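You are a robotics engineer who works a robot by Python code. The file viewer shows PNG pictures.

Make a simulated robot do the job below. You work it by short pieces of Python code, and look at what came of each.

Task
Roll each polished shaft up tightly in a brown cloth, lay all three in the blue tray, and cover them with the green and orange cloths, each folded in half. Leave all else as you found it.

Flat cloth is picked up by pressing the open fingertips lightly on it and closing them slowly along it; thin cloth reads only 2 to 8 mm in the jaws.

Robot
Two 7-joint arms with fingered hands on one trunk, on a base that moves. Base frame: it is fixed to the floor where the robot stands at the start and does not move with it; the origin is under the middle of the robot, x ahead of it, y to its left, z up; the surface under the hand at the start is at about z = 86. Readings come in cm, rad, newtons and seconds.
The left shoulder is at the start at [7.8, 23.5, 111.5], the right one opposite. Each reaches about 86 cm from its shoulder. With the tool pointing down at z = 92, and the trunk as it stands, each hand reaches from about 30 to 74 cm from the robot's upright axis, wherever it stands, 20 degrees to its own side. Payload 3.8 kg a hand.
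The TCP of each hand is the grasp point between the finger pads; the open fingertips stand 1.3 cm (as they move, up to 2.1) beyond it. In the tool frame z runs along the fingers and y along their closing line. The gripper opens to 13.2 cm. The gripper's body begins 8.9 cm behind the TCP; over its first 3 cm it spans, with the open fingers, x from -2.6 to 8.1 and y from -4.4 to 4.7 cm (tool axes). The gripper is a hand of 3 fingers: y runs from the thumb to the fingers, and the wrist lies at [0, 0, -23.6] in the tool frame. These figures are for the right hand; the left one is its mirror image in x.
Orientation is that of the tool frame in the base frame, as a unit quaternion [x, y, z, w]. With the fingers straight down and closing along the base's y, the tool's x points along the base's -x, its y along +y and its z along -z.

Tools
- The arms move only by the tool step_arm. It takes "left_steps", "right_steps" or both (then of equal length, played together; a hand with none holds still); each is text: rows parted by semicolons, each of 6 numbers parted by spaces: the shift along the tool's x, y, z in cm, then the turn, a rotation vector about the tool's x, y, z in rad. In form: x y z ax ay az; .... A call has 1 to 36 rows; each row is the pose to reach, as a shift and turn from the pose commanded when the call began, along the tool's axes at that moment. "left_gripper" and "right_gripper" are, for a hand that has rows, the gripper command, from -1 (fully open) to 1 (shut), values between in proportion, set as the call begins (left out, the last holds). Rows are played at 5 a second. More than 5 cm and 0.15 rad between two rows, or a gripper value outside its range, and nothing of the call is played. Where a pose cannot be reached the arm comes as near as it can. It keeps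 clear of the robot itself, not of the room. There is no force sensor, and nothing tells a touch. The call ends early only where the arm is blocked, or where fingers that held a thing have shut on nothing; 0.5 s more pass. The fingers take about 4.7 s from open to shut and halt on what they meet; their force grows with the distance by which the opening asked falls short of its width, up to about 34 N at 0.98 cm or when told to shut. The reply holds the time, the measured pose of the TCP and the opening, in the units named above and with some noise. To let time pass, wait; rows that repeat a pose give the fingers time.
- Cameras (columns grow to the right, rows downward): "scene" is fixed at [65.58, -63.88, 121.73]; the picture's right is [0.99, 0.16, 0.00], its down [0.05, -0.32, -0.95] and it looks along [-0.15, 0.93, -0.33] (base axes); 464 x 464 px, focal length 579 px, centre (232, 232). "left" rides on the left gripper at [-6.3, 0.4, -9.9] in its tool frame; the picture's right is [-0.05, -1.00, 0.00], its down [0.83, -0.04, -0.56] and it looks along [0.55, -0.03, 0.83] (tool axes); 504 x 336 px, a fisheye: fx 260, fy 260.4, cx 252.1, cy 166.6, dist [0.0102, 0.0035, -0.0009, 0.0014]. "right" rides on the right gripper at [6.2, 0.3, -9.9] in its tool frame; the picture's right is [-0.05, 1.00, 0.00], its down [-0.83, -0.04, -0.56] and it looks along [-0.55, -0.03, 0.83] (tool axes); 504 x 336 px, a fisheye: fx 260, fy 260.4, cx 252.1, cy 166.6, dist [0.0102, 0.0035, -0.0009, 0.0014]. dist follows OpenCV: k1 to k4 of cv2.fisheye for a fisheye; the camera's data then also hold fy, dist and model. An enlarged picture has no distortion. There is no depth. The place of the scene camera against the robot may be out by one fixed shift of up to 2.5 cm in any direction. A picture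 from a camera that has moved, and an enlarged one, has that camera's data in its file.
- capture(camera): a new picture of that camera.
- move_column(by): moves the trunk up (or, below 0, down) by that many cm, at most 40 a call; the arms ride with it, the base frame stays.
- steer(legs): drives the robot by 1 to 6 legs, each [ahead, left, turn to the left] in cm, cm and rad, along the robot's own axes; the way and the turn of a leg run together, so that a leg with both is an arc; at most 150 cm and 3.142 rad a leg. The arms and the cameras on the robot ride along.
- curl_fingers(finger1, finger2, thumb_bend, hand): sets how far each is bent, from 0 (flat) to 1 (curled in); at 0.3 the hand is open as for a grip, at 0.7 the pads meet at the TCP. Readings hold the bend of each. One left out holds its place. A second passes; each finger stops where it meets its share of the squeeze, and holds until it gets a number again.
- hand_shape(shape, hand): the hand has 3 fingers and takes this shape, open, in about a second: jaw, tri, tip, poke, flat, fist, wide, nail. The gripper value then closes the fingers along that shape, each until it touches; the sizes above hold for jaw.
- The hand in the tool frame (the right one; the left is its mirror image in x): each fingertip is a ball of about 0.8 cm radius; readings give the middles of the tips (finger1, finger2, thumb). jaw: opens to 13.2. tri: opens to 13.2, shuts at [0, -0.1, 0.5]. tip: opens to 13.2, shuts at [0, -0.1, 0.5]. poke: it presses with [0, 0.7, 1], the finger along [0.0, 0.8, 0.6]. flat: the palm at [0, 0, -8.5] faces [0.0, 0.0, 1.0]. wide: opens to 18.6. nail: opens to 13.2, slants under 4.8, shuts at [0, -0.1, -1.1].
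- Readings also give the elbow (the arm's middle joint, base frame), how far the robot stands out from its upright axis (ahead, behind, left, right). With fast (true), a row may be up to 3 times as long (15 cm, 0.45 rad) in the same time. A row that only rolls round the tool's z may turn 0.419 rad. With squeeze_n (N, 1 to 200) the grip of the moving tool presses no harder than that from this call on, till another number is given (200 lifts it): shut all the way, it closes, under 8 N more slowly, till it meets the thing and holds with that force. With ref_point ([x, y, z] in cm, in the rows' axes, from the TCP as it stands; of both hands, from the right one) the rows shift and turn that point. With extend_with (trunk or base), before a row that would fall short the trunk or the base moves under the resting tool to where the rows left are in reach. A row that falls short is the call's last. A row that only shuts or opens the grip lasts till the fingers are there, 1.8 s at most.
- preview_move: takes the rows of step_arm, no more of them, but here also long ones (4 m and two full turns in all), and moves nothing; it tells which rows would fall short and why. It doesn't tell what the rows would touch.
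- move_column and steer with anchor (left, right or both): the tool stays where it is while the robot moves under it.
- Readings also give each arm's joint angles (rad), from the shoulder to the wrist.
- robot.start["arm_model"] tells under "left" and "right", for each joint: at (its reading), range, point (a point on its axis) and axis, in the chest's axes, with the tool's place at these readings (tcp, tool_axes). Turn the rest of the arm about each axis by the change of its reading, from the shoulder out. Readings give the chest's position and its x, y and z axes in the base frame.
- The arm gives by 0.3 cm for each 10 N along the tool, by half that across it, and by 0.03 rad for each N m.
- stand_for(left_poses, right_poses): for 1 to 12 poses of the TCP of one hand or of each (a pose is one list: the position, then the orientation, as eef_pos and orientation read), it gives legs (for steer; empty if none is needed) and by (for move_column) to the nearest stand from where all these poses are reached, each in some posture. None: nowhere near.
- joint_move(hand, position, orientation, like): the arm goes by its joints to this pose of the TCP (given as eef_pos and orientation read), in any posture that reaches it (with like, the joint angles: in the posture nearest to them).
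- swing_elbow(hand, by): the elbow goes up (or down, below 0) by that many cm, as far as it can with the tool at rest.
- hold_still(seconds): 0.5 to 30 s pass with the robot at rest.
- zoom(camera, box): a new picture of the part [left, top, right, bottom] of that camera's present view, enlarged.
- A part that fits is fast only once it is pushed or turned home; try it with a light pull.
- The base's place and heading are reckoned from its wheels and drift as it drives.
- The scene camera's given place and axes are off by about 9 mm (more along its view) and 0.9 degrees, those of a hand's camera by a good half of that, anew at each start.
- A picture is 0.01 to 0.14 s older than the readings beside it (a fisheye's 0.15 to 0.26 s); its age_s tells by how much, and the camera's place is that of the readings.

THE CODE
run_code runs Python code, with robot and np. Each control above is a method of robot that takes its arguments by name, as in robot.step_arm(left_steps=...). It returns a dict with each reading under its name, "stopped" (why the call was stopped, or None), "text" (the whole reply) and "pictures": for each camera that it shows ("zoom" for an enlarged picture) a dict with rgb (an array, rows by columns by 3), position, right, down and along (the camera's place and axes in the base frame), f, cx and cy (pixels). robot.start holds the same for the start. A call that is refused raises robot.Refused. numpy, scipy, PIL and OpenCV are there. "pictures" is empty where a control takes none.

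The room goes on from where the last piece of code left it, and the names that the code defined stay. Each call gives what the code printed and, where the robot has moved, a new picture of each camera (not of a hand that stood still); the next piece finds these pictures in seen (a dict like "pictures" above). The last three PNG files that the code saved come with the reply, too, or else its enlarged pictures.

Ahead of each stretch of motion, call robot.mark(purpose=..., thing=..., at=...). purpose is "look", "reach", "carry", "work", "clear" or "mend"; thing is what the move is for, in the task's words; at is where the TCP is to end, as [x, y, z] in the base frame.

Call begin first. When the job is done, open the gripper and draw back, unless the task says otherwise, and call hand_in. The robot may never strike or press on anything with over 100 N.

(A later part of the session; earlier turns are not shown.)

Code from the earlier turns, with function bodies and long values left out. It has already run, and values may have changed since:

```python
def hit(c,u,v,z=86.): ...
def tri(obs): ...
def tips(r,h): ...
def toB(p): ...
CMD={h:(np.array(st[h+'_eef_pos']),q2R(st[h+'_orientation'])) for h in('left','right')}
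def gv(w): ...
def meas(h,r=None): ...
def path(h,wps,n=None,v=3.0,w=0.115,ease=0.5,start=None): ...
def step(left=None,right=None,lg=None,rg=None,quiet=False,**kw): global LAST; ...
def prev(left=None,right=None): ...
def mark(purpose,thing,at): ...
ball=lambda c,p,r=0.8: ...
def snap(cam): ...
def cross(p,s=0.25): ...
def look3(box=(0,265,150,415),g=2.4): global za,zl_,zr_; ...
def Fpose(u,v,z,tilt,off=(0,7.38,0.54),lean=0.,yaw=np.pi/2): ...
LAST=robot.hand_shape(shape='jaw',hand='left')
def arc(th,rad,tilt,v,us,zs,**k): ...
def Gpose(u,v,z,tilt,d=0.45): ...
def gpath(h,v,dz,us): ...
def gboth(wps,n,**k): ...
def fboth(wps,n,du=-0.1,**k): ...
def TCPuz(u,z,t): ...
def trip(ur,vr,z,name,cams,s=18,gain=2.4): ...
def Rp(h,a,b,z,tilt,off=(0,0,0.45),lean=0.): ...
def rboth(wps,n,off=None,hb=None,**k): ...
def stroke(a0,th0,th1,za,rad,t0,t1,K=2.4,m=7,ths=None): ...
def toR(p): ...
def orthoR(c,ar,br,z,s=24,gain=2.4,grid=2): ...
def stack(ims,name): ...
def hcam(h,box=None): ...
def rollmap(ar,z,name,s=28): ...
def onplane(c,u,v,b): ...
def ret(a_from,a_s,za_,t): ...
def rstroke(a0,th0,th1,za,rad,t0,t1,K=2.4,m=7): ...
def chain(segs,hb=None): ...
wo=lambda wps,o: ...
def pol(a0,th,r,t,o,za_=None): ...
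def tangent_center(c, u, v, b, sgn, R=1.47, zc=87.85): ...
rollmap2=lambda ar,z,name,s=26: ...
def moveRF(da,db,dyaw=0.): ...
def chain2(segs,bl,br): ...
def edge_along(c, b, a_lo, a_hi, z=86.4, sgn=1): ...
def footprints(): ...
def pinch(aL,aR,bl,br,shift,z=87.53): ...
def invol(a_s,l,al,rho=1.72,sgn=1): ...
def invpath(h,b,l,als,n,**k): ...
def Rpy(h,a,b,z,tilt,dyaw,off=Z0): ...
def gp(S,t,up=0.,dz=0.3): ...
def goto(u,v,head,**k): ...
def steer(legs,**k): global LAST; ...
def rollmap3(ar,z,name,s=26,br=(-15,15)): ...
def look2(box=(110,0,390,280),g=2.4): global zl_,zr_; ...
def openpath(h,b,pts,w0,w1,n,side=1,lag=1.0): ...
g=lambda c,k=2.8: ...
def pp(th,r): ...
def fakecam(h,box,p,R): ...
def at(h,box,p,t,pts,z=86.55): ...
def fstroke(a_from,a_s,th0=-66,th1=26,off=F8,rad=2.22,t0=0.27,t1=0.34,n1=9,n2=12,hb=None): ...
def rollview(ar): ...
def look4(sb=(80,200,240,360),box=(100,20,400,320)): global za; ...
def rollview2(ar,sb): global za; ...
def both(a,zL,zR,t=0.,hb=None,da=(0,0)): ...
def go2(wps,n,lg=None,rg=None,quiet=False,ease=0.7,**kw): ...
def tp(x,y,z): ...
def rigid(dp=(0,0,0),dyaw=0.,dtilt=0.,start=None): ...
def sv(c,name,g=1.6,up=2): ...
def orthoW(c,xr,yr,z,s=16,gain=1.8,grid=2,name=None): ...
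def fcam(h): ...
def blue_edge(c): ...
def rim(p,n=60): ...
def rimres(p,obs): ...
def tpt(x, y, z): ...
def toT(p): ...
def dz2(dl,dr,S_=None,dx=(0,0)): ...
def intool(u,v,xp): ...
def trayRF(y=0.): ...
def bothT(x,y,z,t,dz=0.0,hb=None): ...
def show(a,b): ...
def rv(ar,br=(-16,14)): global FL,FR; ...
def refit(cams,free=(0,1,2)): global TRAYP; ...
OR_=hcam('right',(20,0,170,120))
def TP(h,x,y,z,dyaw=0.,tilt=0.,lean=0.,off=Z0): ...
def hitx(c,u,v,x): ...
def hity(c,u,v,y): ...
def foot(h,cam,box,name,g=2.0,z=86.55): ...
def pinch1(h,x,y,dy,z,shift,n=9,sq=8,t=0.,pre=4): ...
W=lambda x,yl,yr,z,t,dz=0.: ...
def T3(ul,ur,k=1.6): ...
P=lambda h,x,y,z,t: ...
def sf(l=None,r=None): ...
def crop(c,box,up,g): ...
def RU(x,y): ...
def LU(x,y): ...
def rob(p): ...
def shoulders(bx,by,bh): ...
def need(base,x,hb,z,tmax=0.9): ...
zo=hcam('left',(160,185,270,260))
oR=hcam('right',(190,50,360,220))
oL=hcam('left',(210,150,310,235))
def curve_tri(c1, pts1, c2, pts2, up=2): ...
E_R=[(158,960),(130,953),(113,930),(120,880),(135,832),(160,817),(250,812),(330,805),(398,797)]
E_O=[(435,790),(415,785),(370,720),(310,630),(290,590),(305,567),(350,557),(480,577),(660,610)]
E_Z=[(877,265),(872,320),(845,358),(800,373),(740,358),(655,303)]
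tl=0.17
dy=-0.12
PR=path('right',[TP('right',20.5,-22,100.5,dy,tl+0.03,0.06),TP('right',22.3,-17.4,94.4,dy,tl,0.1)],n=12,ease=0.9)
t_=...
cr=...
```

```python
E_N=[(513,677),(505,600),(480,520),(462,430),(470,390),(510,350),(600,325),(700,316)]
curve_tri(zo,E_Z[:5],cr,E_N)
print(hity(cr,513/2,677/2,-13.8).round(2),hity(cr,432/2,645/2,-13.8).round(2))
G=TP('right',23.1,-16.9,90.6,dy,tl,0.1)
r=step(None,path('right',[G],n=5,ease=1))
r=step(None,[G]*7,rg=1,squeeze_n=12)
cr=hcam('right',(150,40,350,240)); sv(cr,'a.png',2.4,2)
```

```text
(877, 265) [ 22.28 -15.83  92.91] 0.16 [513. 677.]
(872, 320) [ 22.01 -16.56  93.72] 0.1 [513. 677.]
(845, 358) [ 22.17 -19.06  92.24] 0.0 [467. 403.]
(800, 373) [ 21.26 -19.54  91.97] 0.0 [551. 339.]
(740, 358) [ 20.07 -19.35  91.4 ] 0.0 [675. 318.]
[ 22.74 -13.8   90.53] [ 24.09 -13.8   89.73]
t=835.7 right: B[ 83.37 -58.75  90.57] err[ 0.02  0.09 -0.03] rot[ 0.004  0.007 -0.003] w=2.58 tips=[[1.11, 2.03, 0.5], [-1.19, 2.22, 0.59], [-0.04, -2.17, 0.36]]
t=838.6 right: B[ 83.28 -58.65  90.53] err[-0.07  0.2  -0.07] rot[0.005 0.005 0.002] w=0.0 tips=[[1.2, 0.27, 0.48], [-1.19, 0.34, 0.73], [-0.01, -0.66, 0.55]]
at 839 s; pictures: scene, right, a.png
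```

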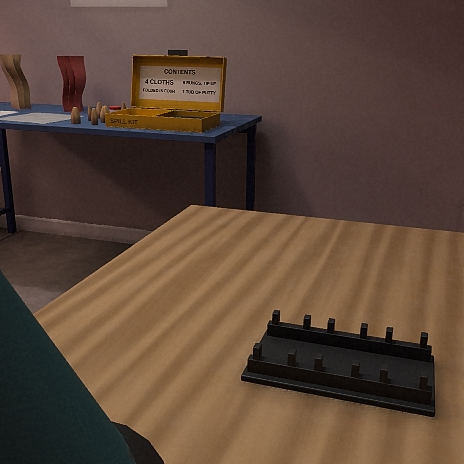

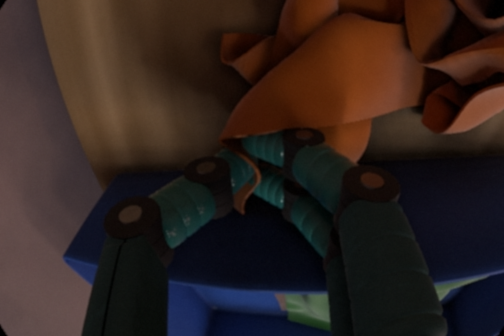

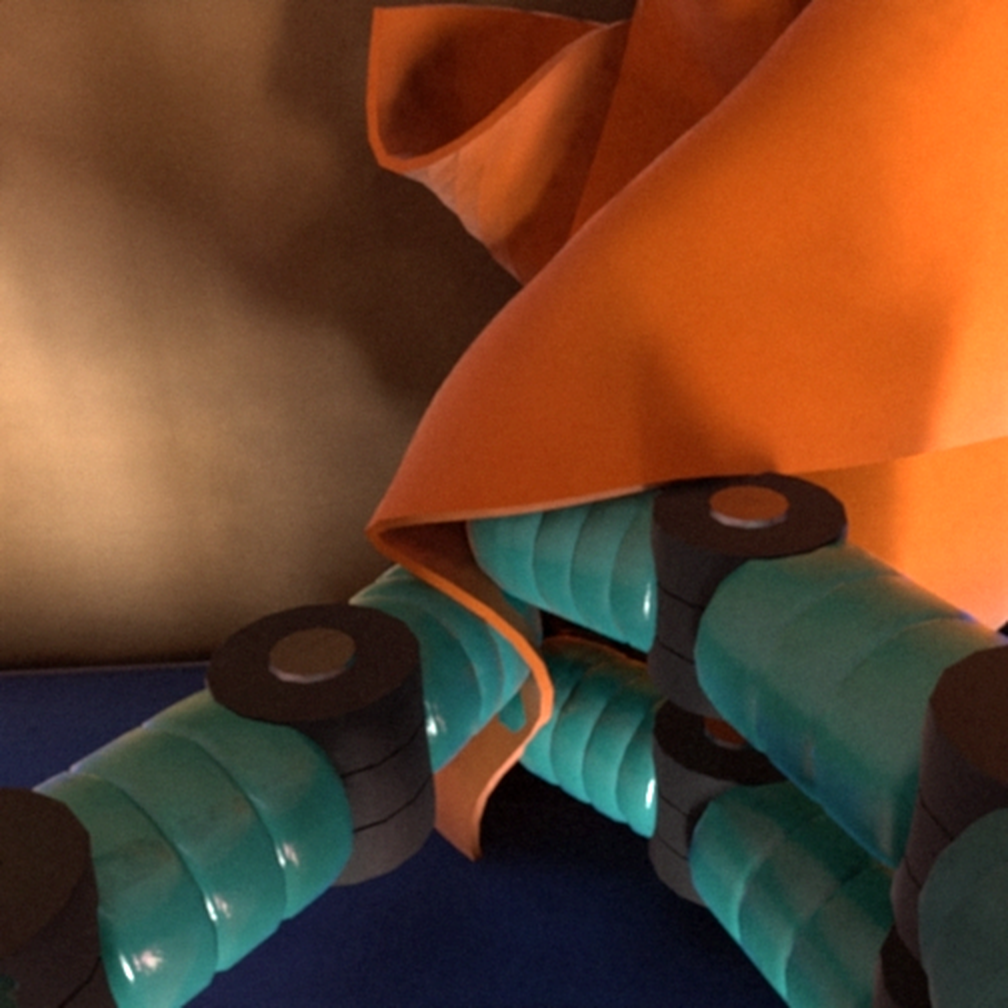

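```python
mark('work','orange cloth, lift it free of the tray',tpt(22.5,-14.6,103))
PR=path('right',[TP('right',23.1,-16.5,93.5,dy,tl+0.03,0.1),TP('right',23.1,-15.6,96.5,dy,tl+0.08,0.1),TP('right',23.0,-14.6,99,dy,tl+0.12,0.1)],n=12,ease=0.6)
r=step(None,PR)
cr=hcam('right',(130,20,390,280)); sv(cr,'a.png',2.4,2)
cl=hcam('left',(270,90,380,200)); sv(cl,'b.png',1.8,2)
```

```text
t=841.4 right: B[ 82.75 -56.57  98.98] err[-0.02  0.04 -0.02] rot[0.001 0.002 0.004] w=0.0 tips=[[1.2, 0.27, 0.48], [-1.16, 0.4, 0.54], [-0.04, -0.62, 0.53]]
at 842 s; pictures: scene, right, a.png, b.png
```

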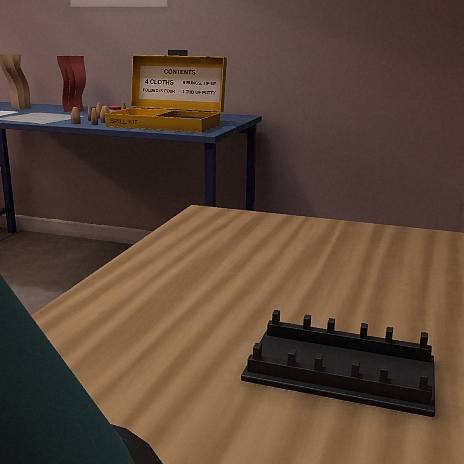

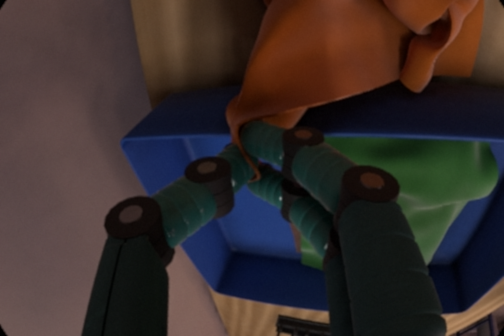

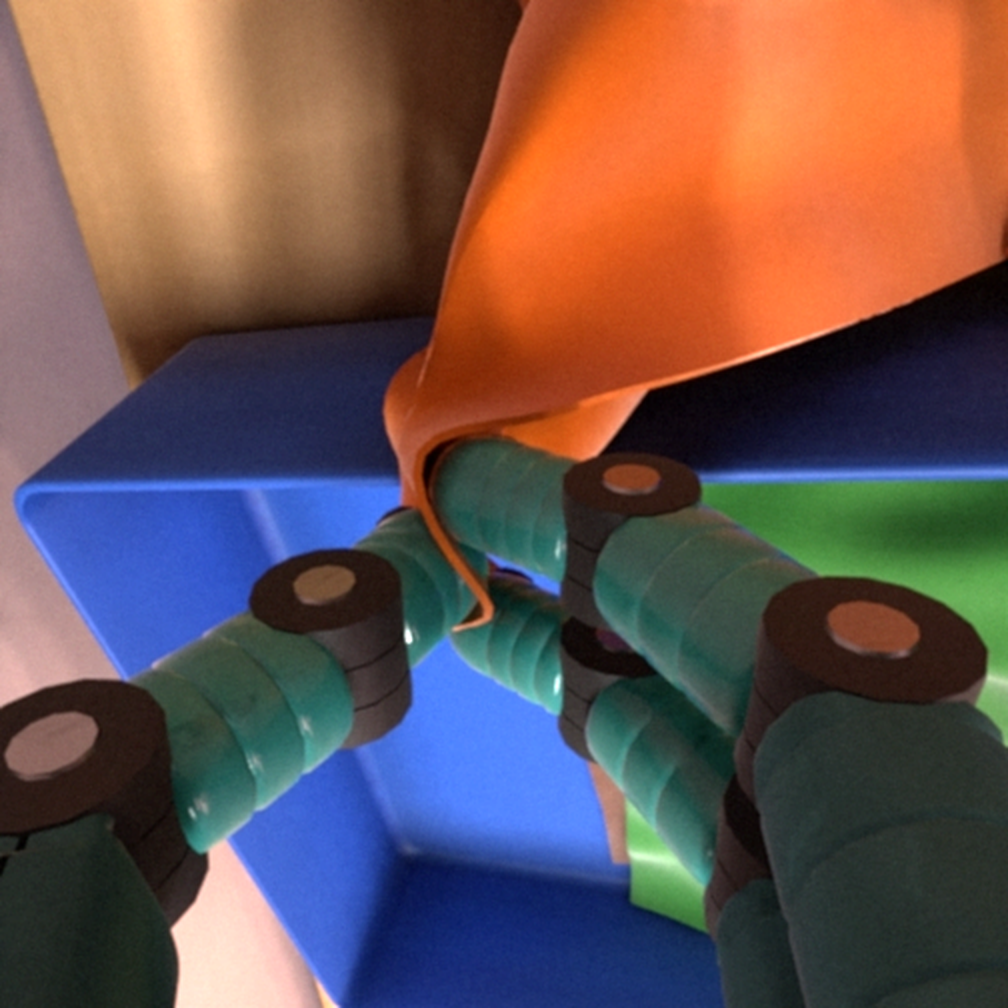

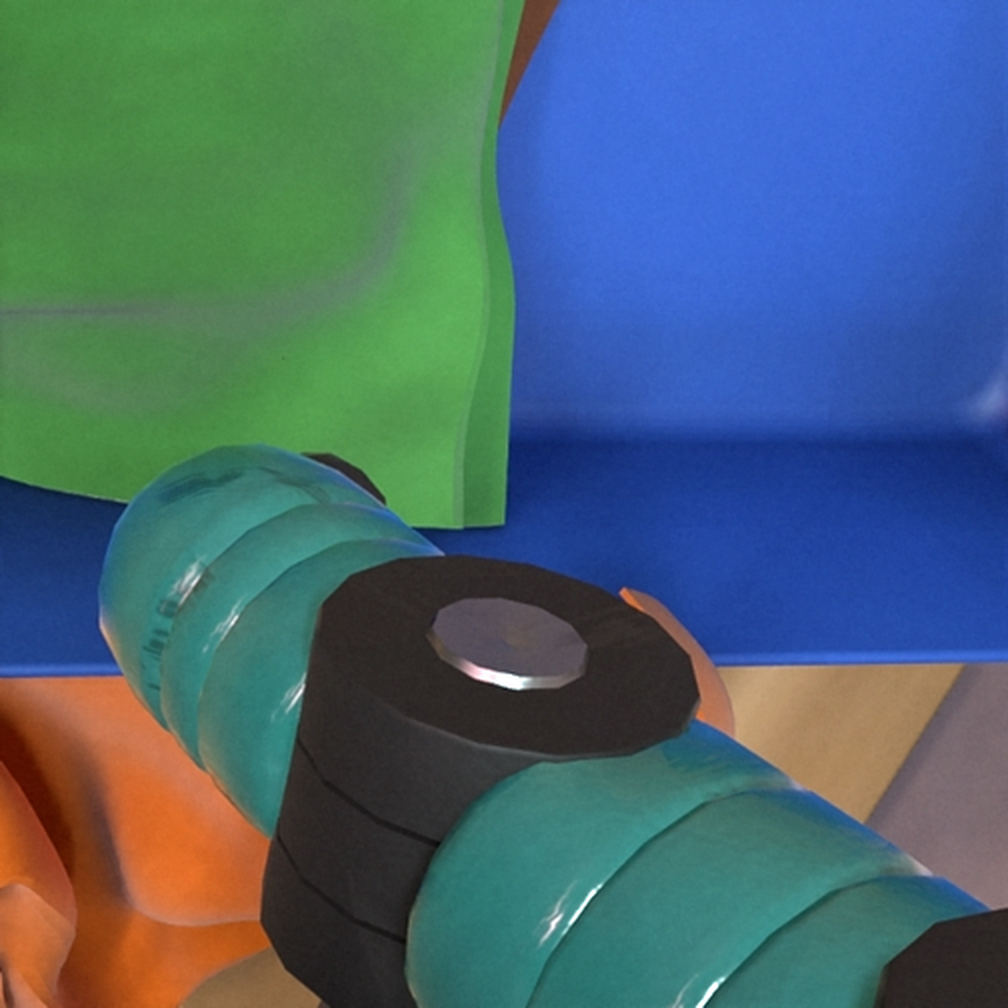

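```python
mark('work','orange cloth, lift it free of the tray',tpt(21.5,-15.5,107))
PR=path('right',[TP('right',22.8,-14.2,103,dy,tl+0.18,0.1),TP('right',21.8,-15.2,107,dy,tl+0.25,0.1)],n=10,ease=0.7)
PL=path('left',[TP('left',-2,-1.0,111,0,0.1)],n=10,ease=1)
r=step(PL,PR)
cr=hcam('right',(120,0,420,300)); sv(cr,'a.png',2.2,2)
cl=hcam('left',(280,90,450,260)); sv(cl,'b.png',1.8,2)
```

```text
t=844.1 left: B[ 55.43 -48.54 110.73] err[ 0.07  0.05 -0.02] rot[ 0.002 -0.     0.   ] w=3.55 tips=[[-1.22, 2.64, 0.46], [1.14, 2.59, 0.59], [0.01, -2.69, 0.41]]
t=844.1 right: B[ 81.77 -57.45 107.02] err[0.05 0.01 0.02] rot[0.001 0.005 0.001] w=0.0 tips=[[1.2, 0.27, 0.48], [-1.16, 0.4, 0.54], [-0.04, -0.62, 0.53]]
at 844 s; pictures: scene, right, left, a.png, b.png
```

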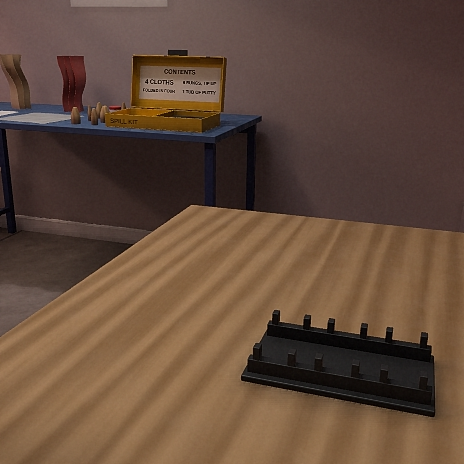

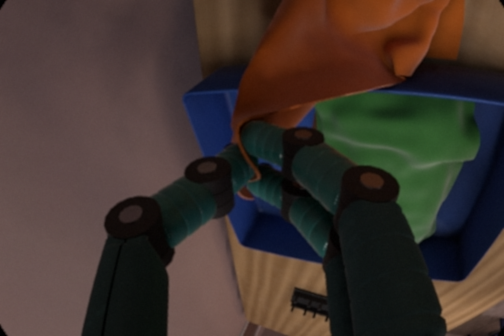

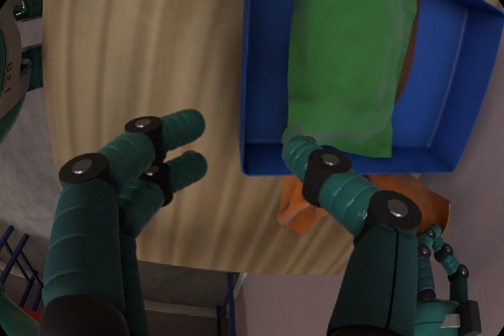

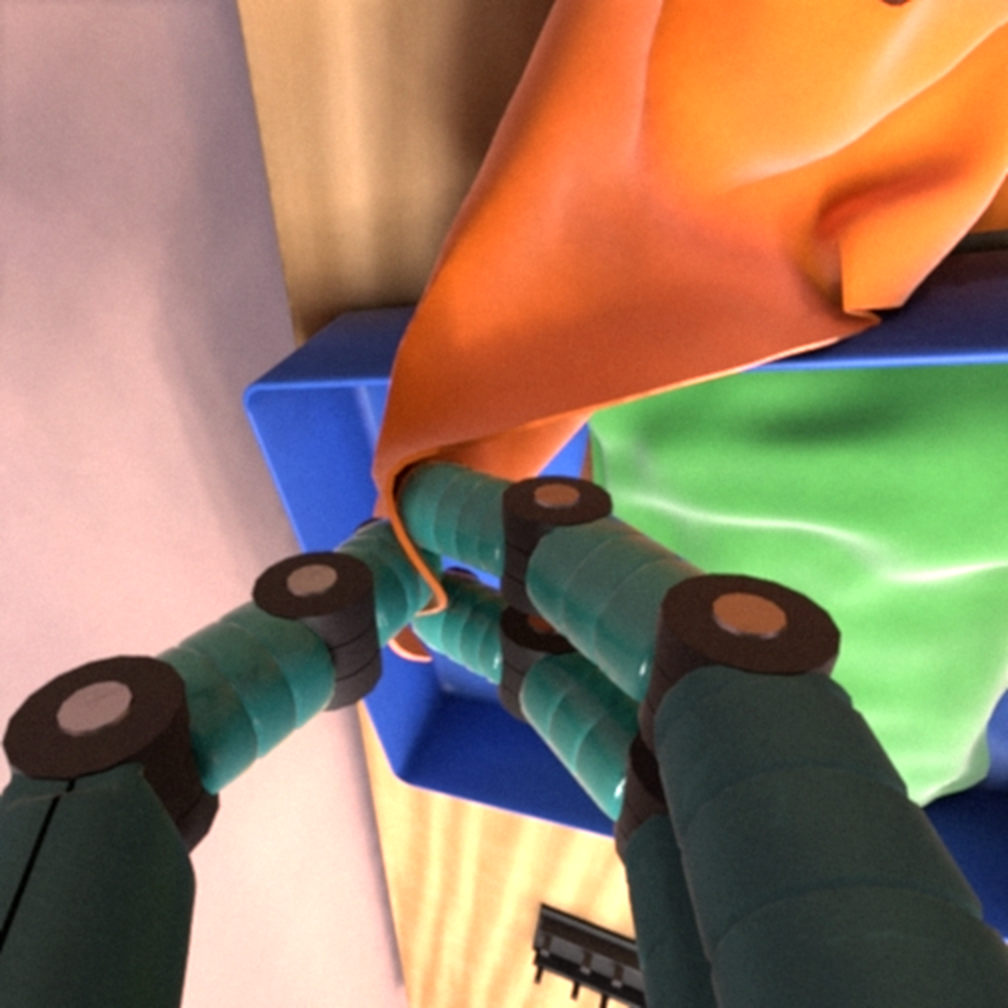

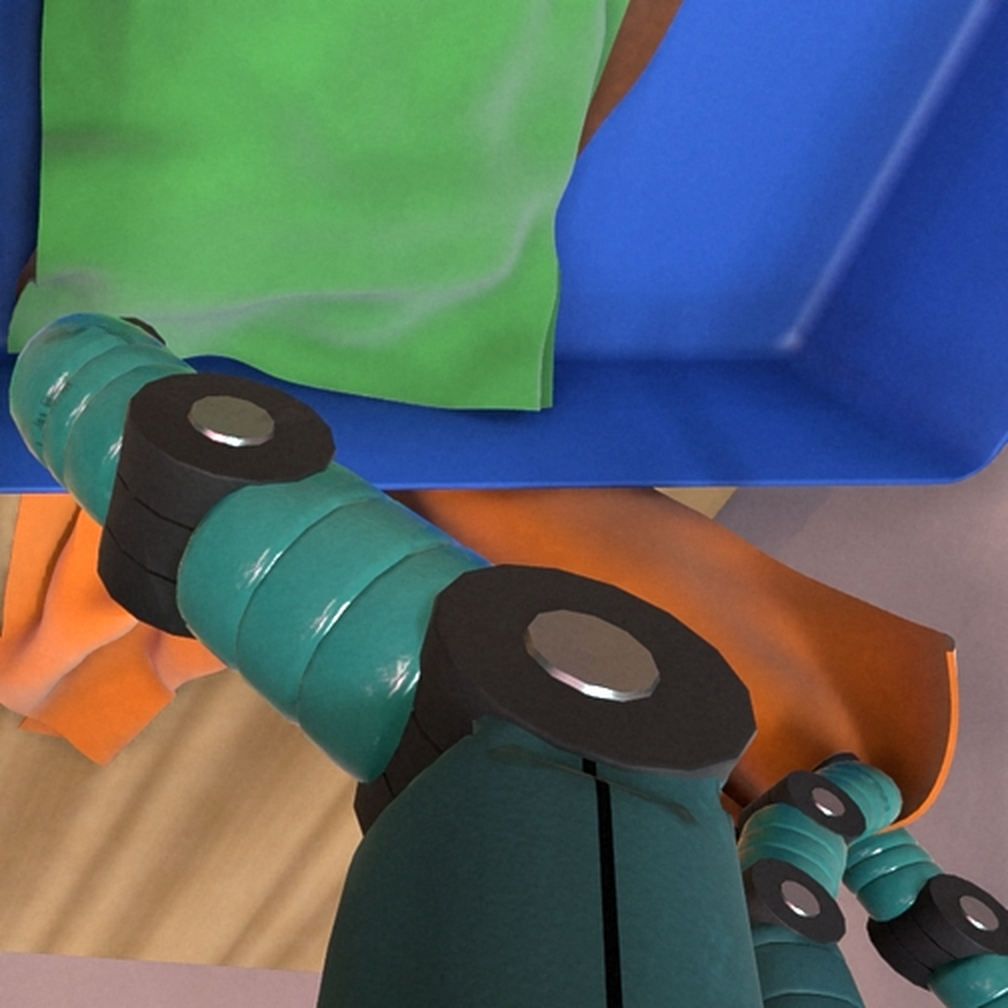

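```python
mark('work','orange cloth, lift it out to spread it',tpt(-4,-27,130))
PR=path('right',[TP('right',18,-21,112,dy,0.48,0.08),TP('right',8,-27,121,dy,0.55,0.04),TP('right',-4,-27,130,dy,0.62,0.0)],n=22,ease=0.7)
PL=path('left',[TP('left',-8,0,108,0,0.05)],n=14,ease=1)
t_=prev(PL,PR)
if 'every row is in reach' in t_:
    r=step(PL,PR)
    cr=hcam('right',(100,0,436,336)); sv(cr,'a.png',2.0,2)
    cl=hcam('left',(150,120,366,336)); sv(cl,'b.png',1.8,2)
```

```text
every row is in reach
t=849.2 left: B[ 49.35 -48.82 107.76] err[0.06 0.05 0.01] rot[-0.004 -0.001  0.001] w=3.55 tips=[[-1.22, 2.64, 0.46], [1.14, 2.59, 0.59], [0.01, -2.69, 0.41]]
t=849.2 right: B[ 59.05 -74.35 130.03] err[0.06 0.07 0.03] rot[ 0.002  0.001 -0.002] w=0.0 tips=[[1.2, 0.27, 0.48], [-1.13, 0.28, 0.55], [-0.04, -0.62, 0.53]]
at 851 s; pictures: scene, right, left, a.png, b.png
```

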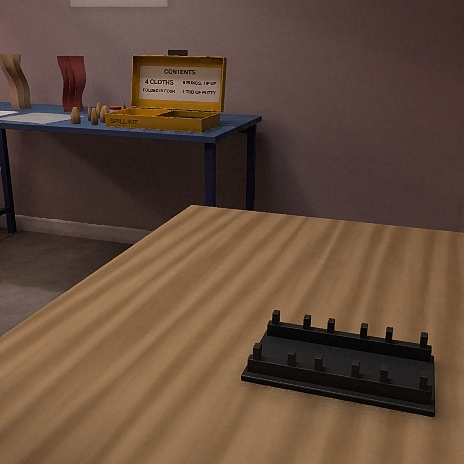

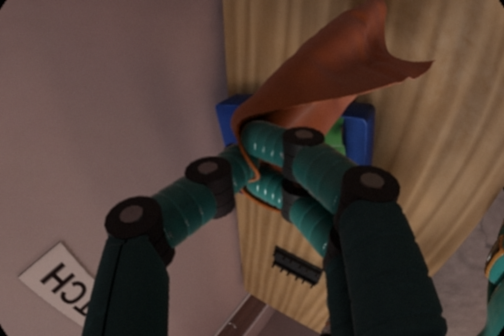

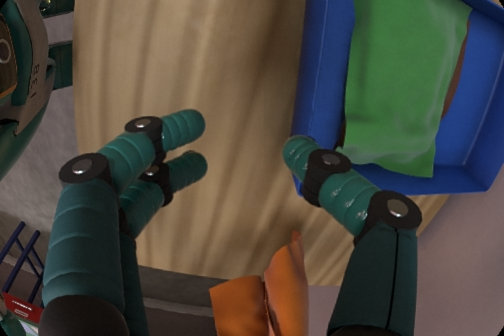

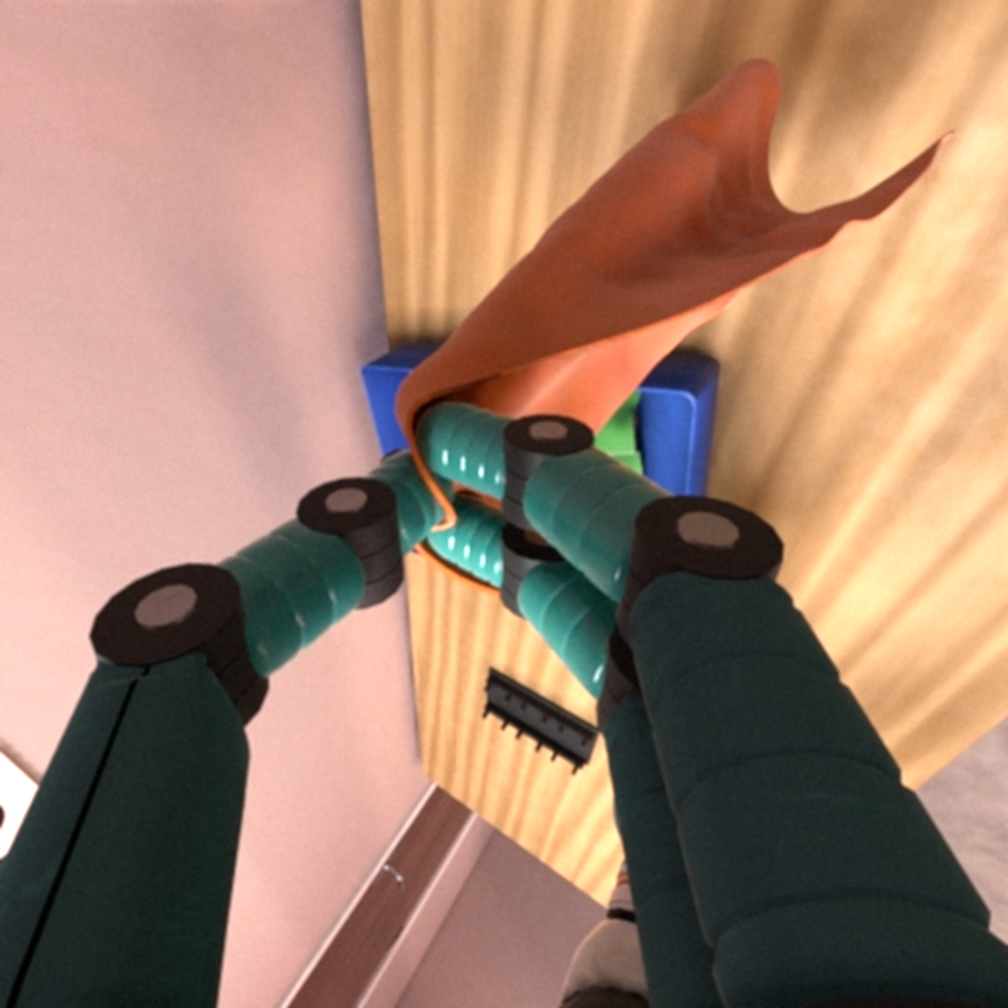

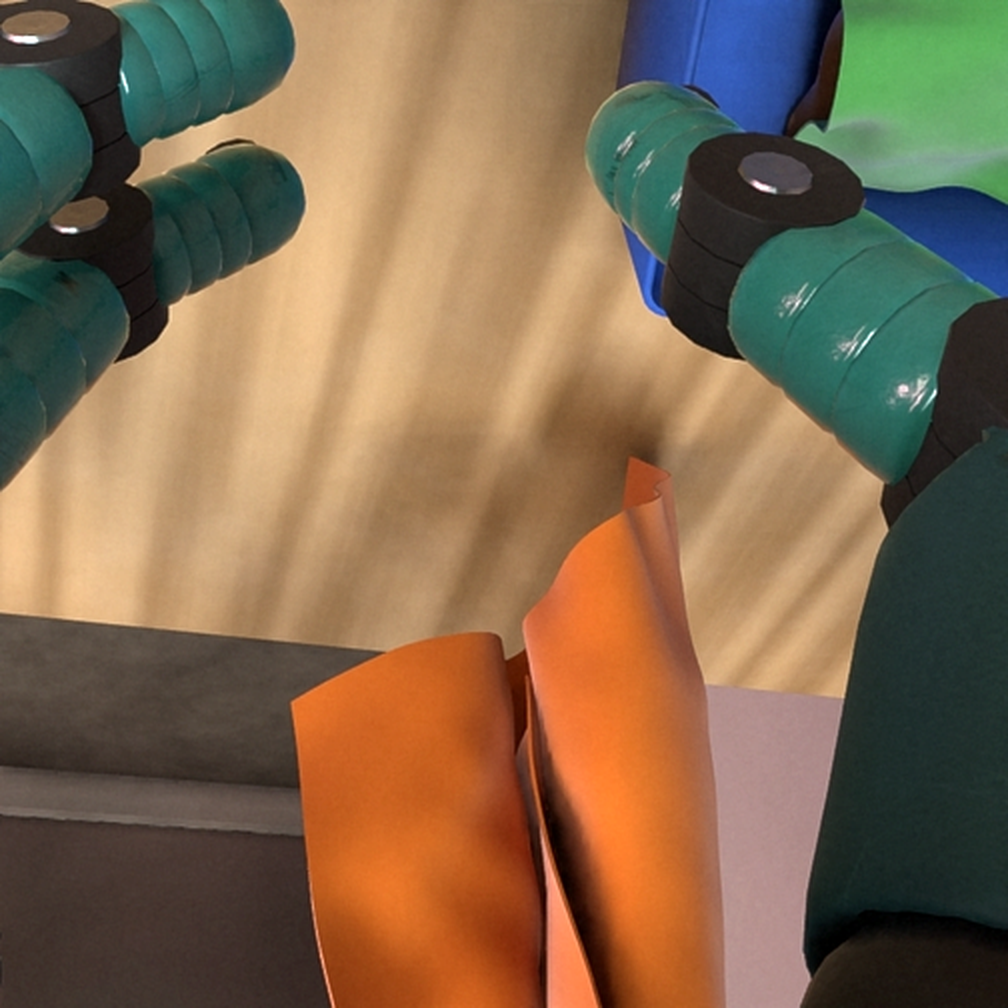

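```python
robot.hold_still(seconds=0.5)
cr=hcam('right',(100,0,436,336)); cl=hcam('left',(150,120,366,336))
sv(cr,'a.png',2.0,2); sv(cl,'b.png',1.8,2)
p,e=tri([(cr,953/2,131/2),(cl,292/2,703/2)]); print('Oa',toT(p).round(2),e,np.linalg.norm(p-meas('right')[0]))
print(toT(cl['position']),toT(cr['position']))
for y in(-22,-24,-26,-28): print(y,'low',hity(cl,630/2,457/2,y).round(1),'Ob?',hity(cl,527/2,677/2,y).round(1))
c=hcam('left',(230,255,310,336)); sv(c,'c.png',1.8,2)
```

```text
Oa [-11.86 -29.66  99.03] [np.float64(0.28437790360152165), np.float64(0.28437790360152615)] 32.11556875547382
[ -8.52653476   6.38785582 118.06900319] [-10.34339532 -33.12116427 136.98812542]
-22 low [  0.3 -22.   94. ] Ob? [ -4.4 -22.  102.4]
-24 low [  0.9 -24.   92.3] Ob? [ -4.1 -24.  101.3]
-26 low [  1.5 -26.   90.6] Ob? [ -3.9 -26.  100.2]
-28 low [  2.1 -28.   88.9] Ob? [ -3.6 -28.   99.1]
at 854 s; pictures: scene, a.png, b.png, c.png
```

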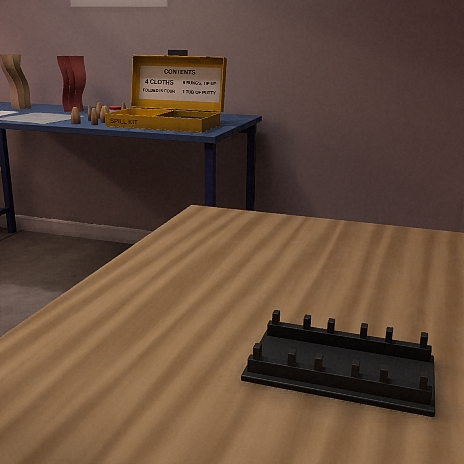

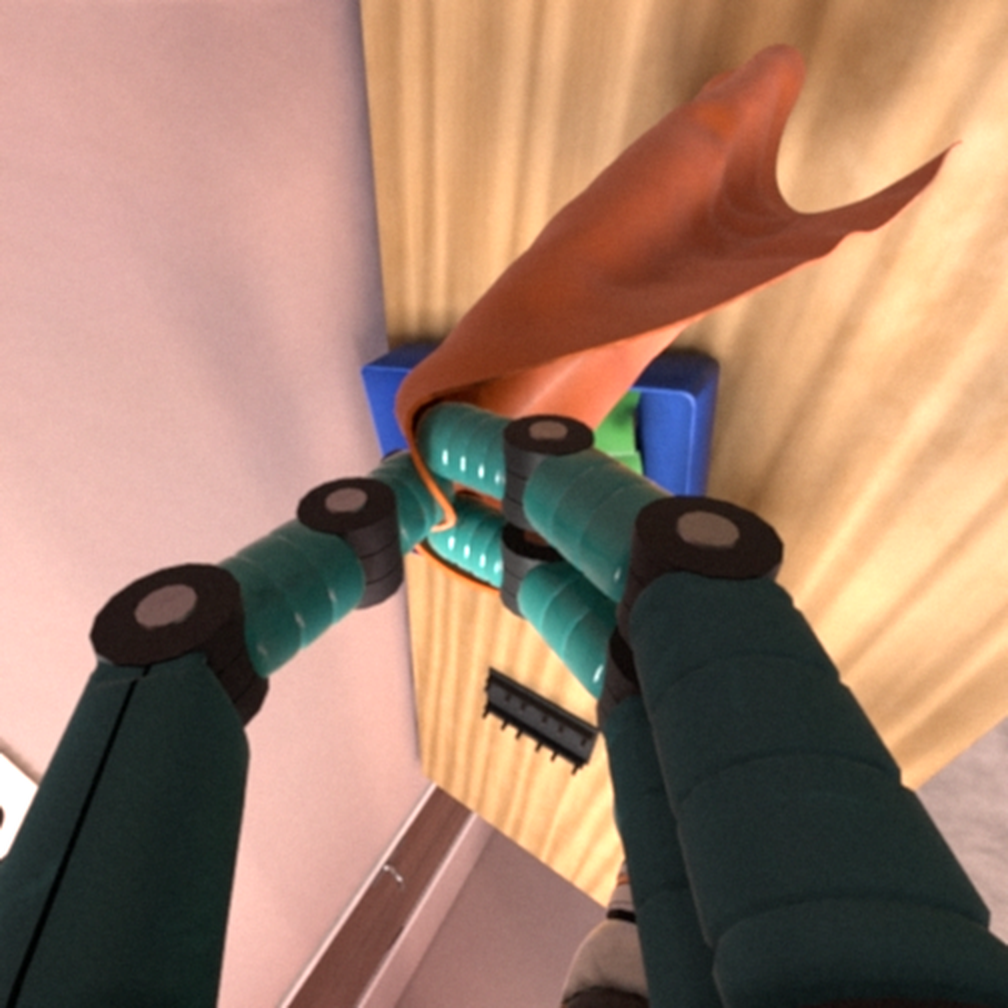

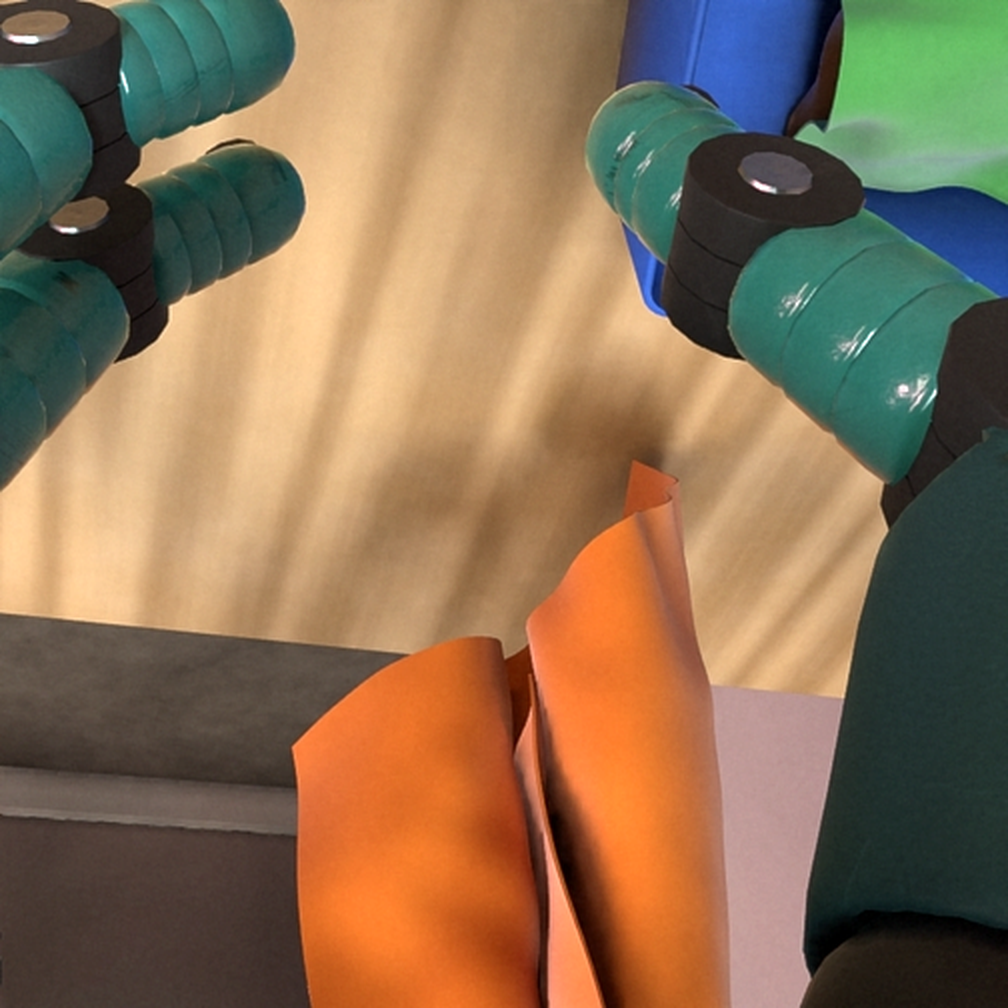

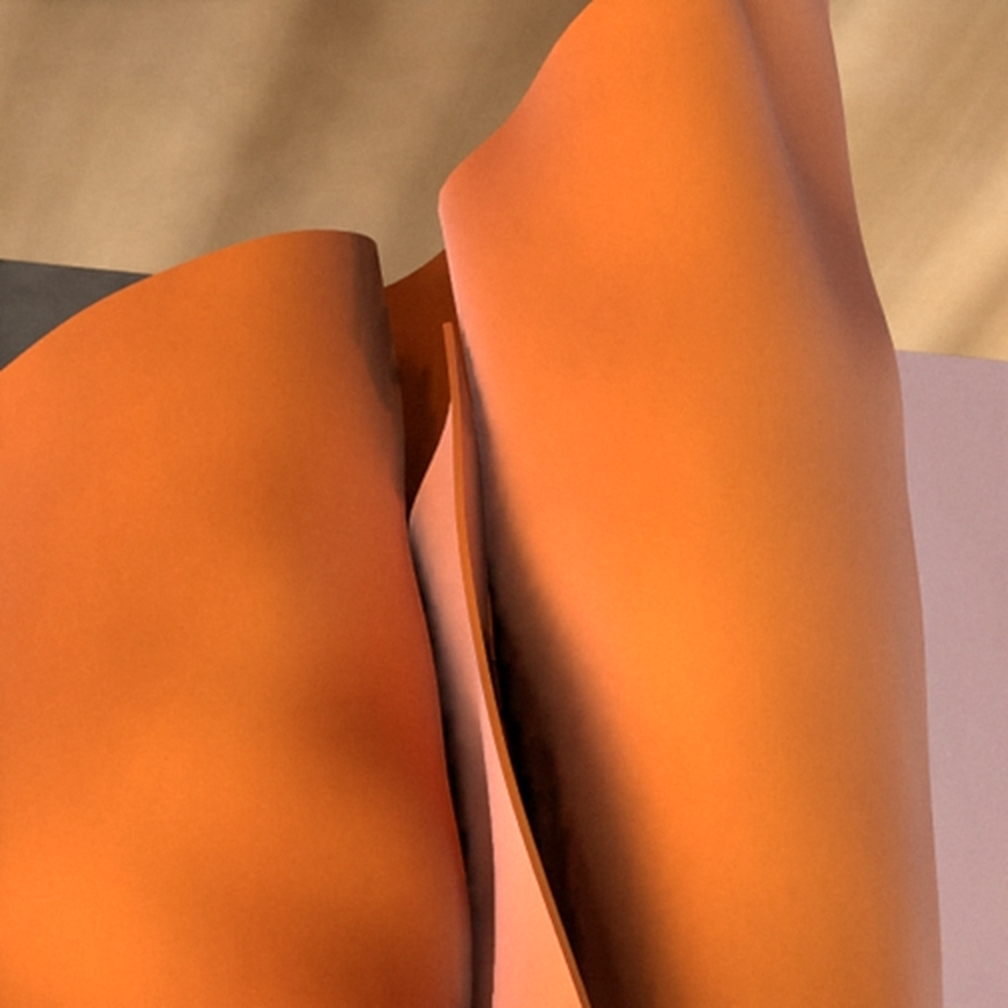

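```python
mark('work','orange cloth, turn its free corner to the left hand',tpt(-15,-27,131))
print(toT(np.array(LAST['robot x, y, heading'][:2]+[0])))
q=toB(tpt(-62.5,-1.5,0)); leg=goto(q[0],q[1],0.045); print(leg)
r=steer([leg])
print(toT(CMD['left'][0]),toT(CMD['right'][0]))
PR=path('right',[TP('right',-15,-27,131,-1.65,0.62,0.0)],n=20,ease=0.8)
PL=path('left',[TP('left',-15,-2,104,0,0.1,-0.6)],n=14,ease=0.8)
t_=prev(PL,PR)
if 'every row is in reach' in t_:
    r=step(PL,PR,lg=gv(7))
    robot.hold_still(seconds=1.0)
    cr=hcam('right',(100,0,436,336)); sv(cr,'a.png',2.0,2)
    cl=hcam('left',(84,0,420,336)); sv(cl,'b.png',1.8,2)
```

```text
[-49.72724577   5.48065647   0.        ]
[-12.587539995405654, -7.311909228527137, 0.046]
None [-13.75, -60.02, 0.044] [ -3.76 -61.46   0.  ]
left [ 38.18 -56.16 107.71]
right [ 49.11 -81.25 130.02]
[-20.48587427  -4.76634761 107.71      ] [-15.08894571 -31.59668794 130.02      ]
every row is in reach
t=860.5 left: B[ 42.79 -52.42 103.83] err[-0.08 -0.12  0.08] rot[0.002 0.    0.003] w=6.98 tips=[[-1.2, 4.27, 0.48], [1.16, 4.31, 0.47], [-0.03, -4.4, 0.47]]
t=860.5 right: B[ 48.09 -76.79 131.03] err[-0.14 -0.05  0.03] rot[ 0.003 -0.008  0.   ] w=0.0 tips=[[1.2, 0.27, 0.48], [-1.2, 0.25, 0.65], [-0.06, -0.63, 0.47]]
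at 862 s; pictures: scene, right, left, a.png, b.png
```

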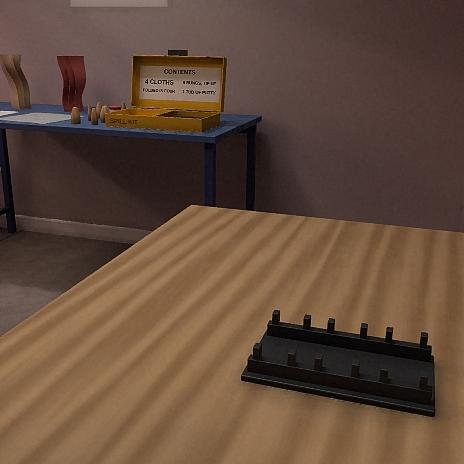

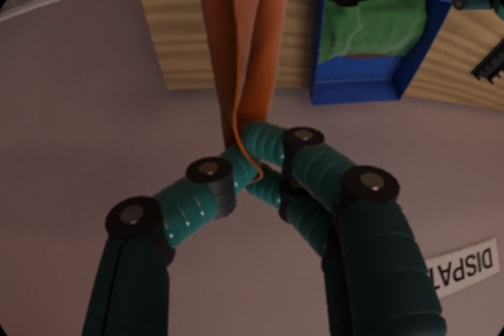

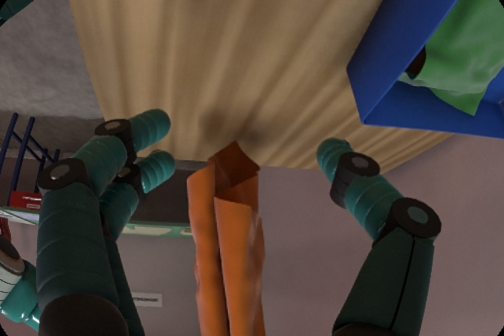

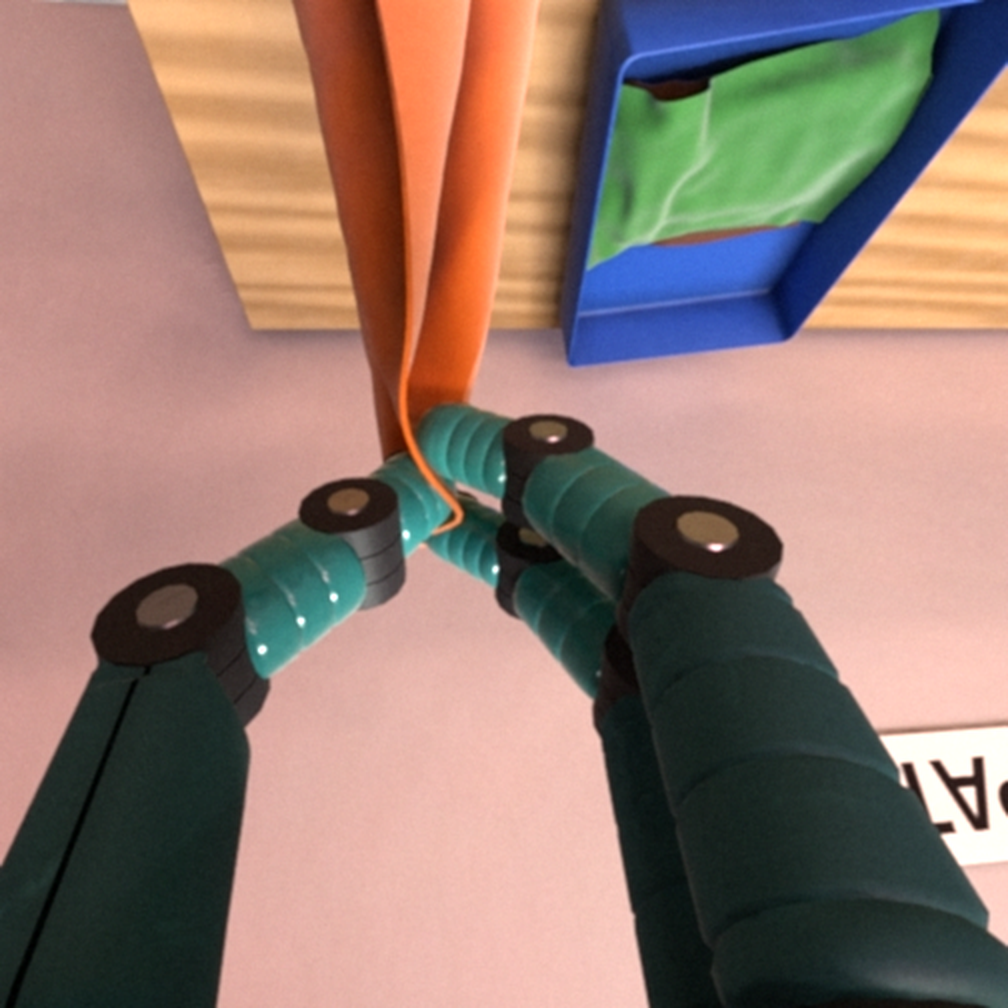

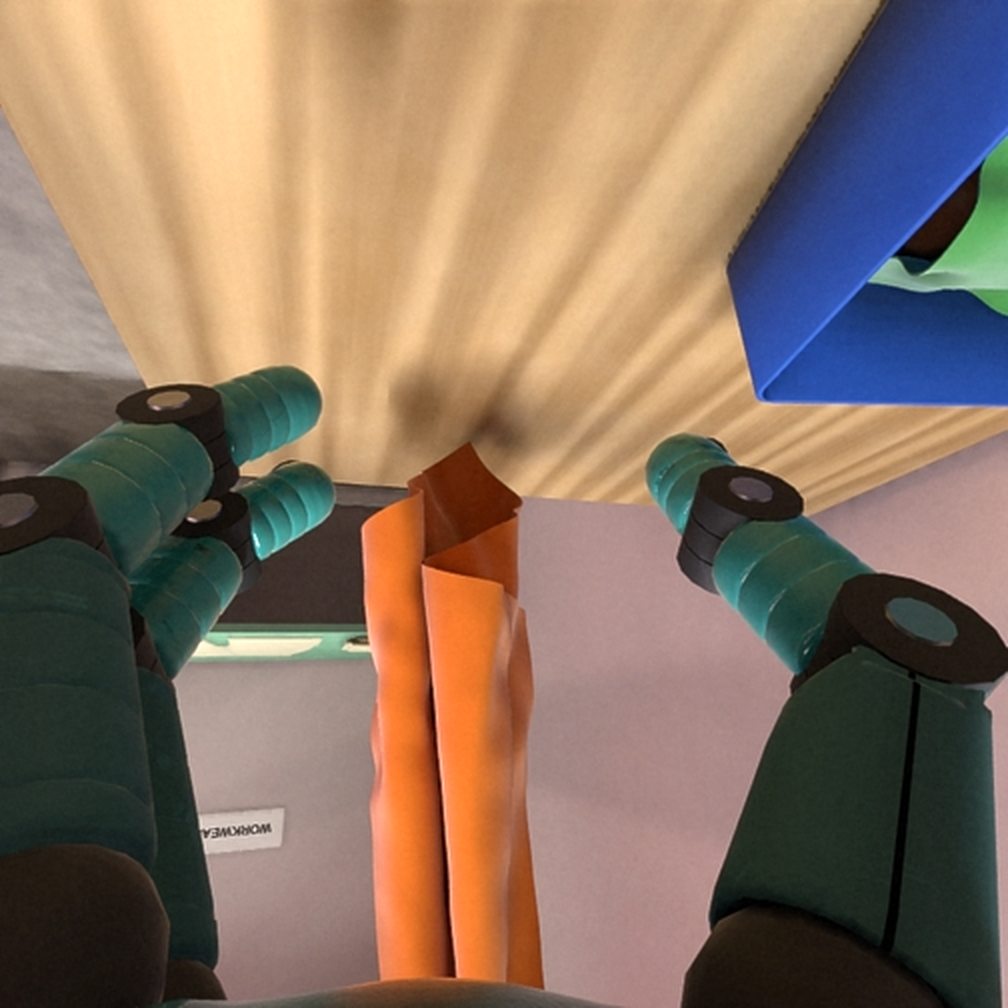

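```python
PR=path('right',[TP('right',-15,-27,131,-3.1,0.55,-0.15)],n=18,ease=0.8)
t_=prev(None,PR)
if 'every row is in reach' in t_:
    r=step(None,PR)
    robot.hold_still(seconds=1.0)
    cr=hcam('right',(0,0,336,336)); sv(cr,'a.png',2.0,2)
    cl=hcam('left',(135,120,351,336)); sv(cl,'b.png',1.8,2)
```

```text
every row is in reach
t=866.2 right: B[ 48.18 -76.78 131.  ] err[-0.05 -0.04  0.  ] rot[-0.001  0.001  0.002] w=0.0 tips=[[1.2, 0.27, 0.48], [-1.2, 0.25, 0.65], [-0.01, -0.54, 0.32]]
at 869 s; pictures: scene, right, a.png, b.png
```

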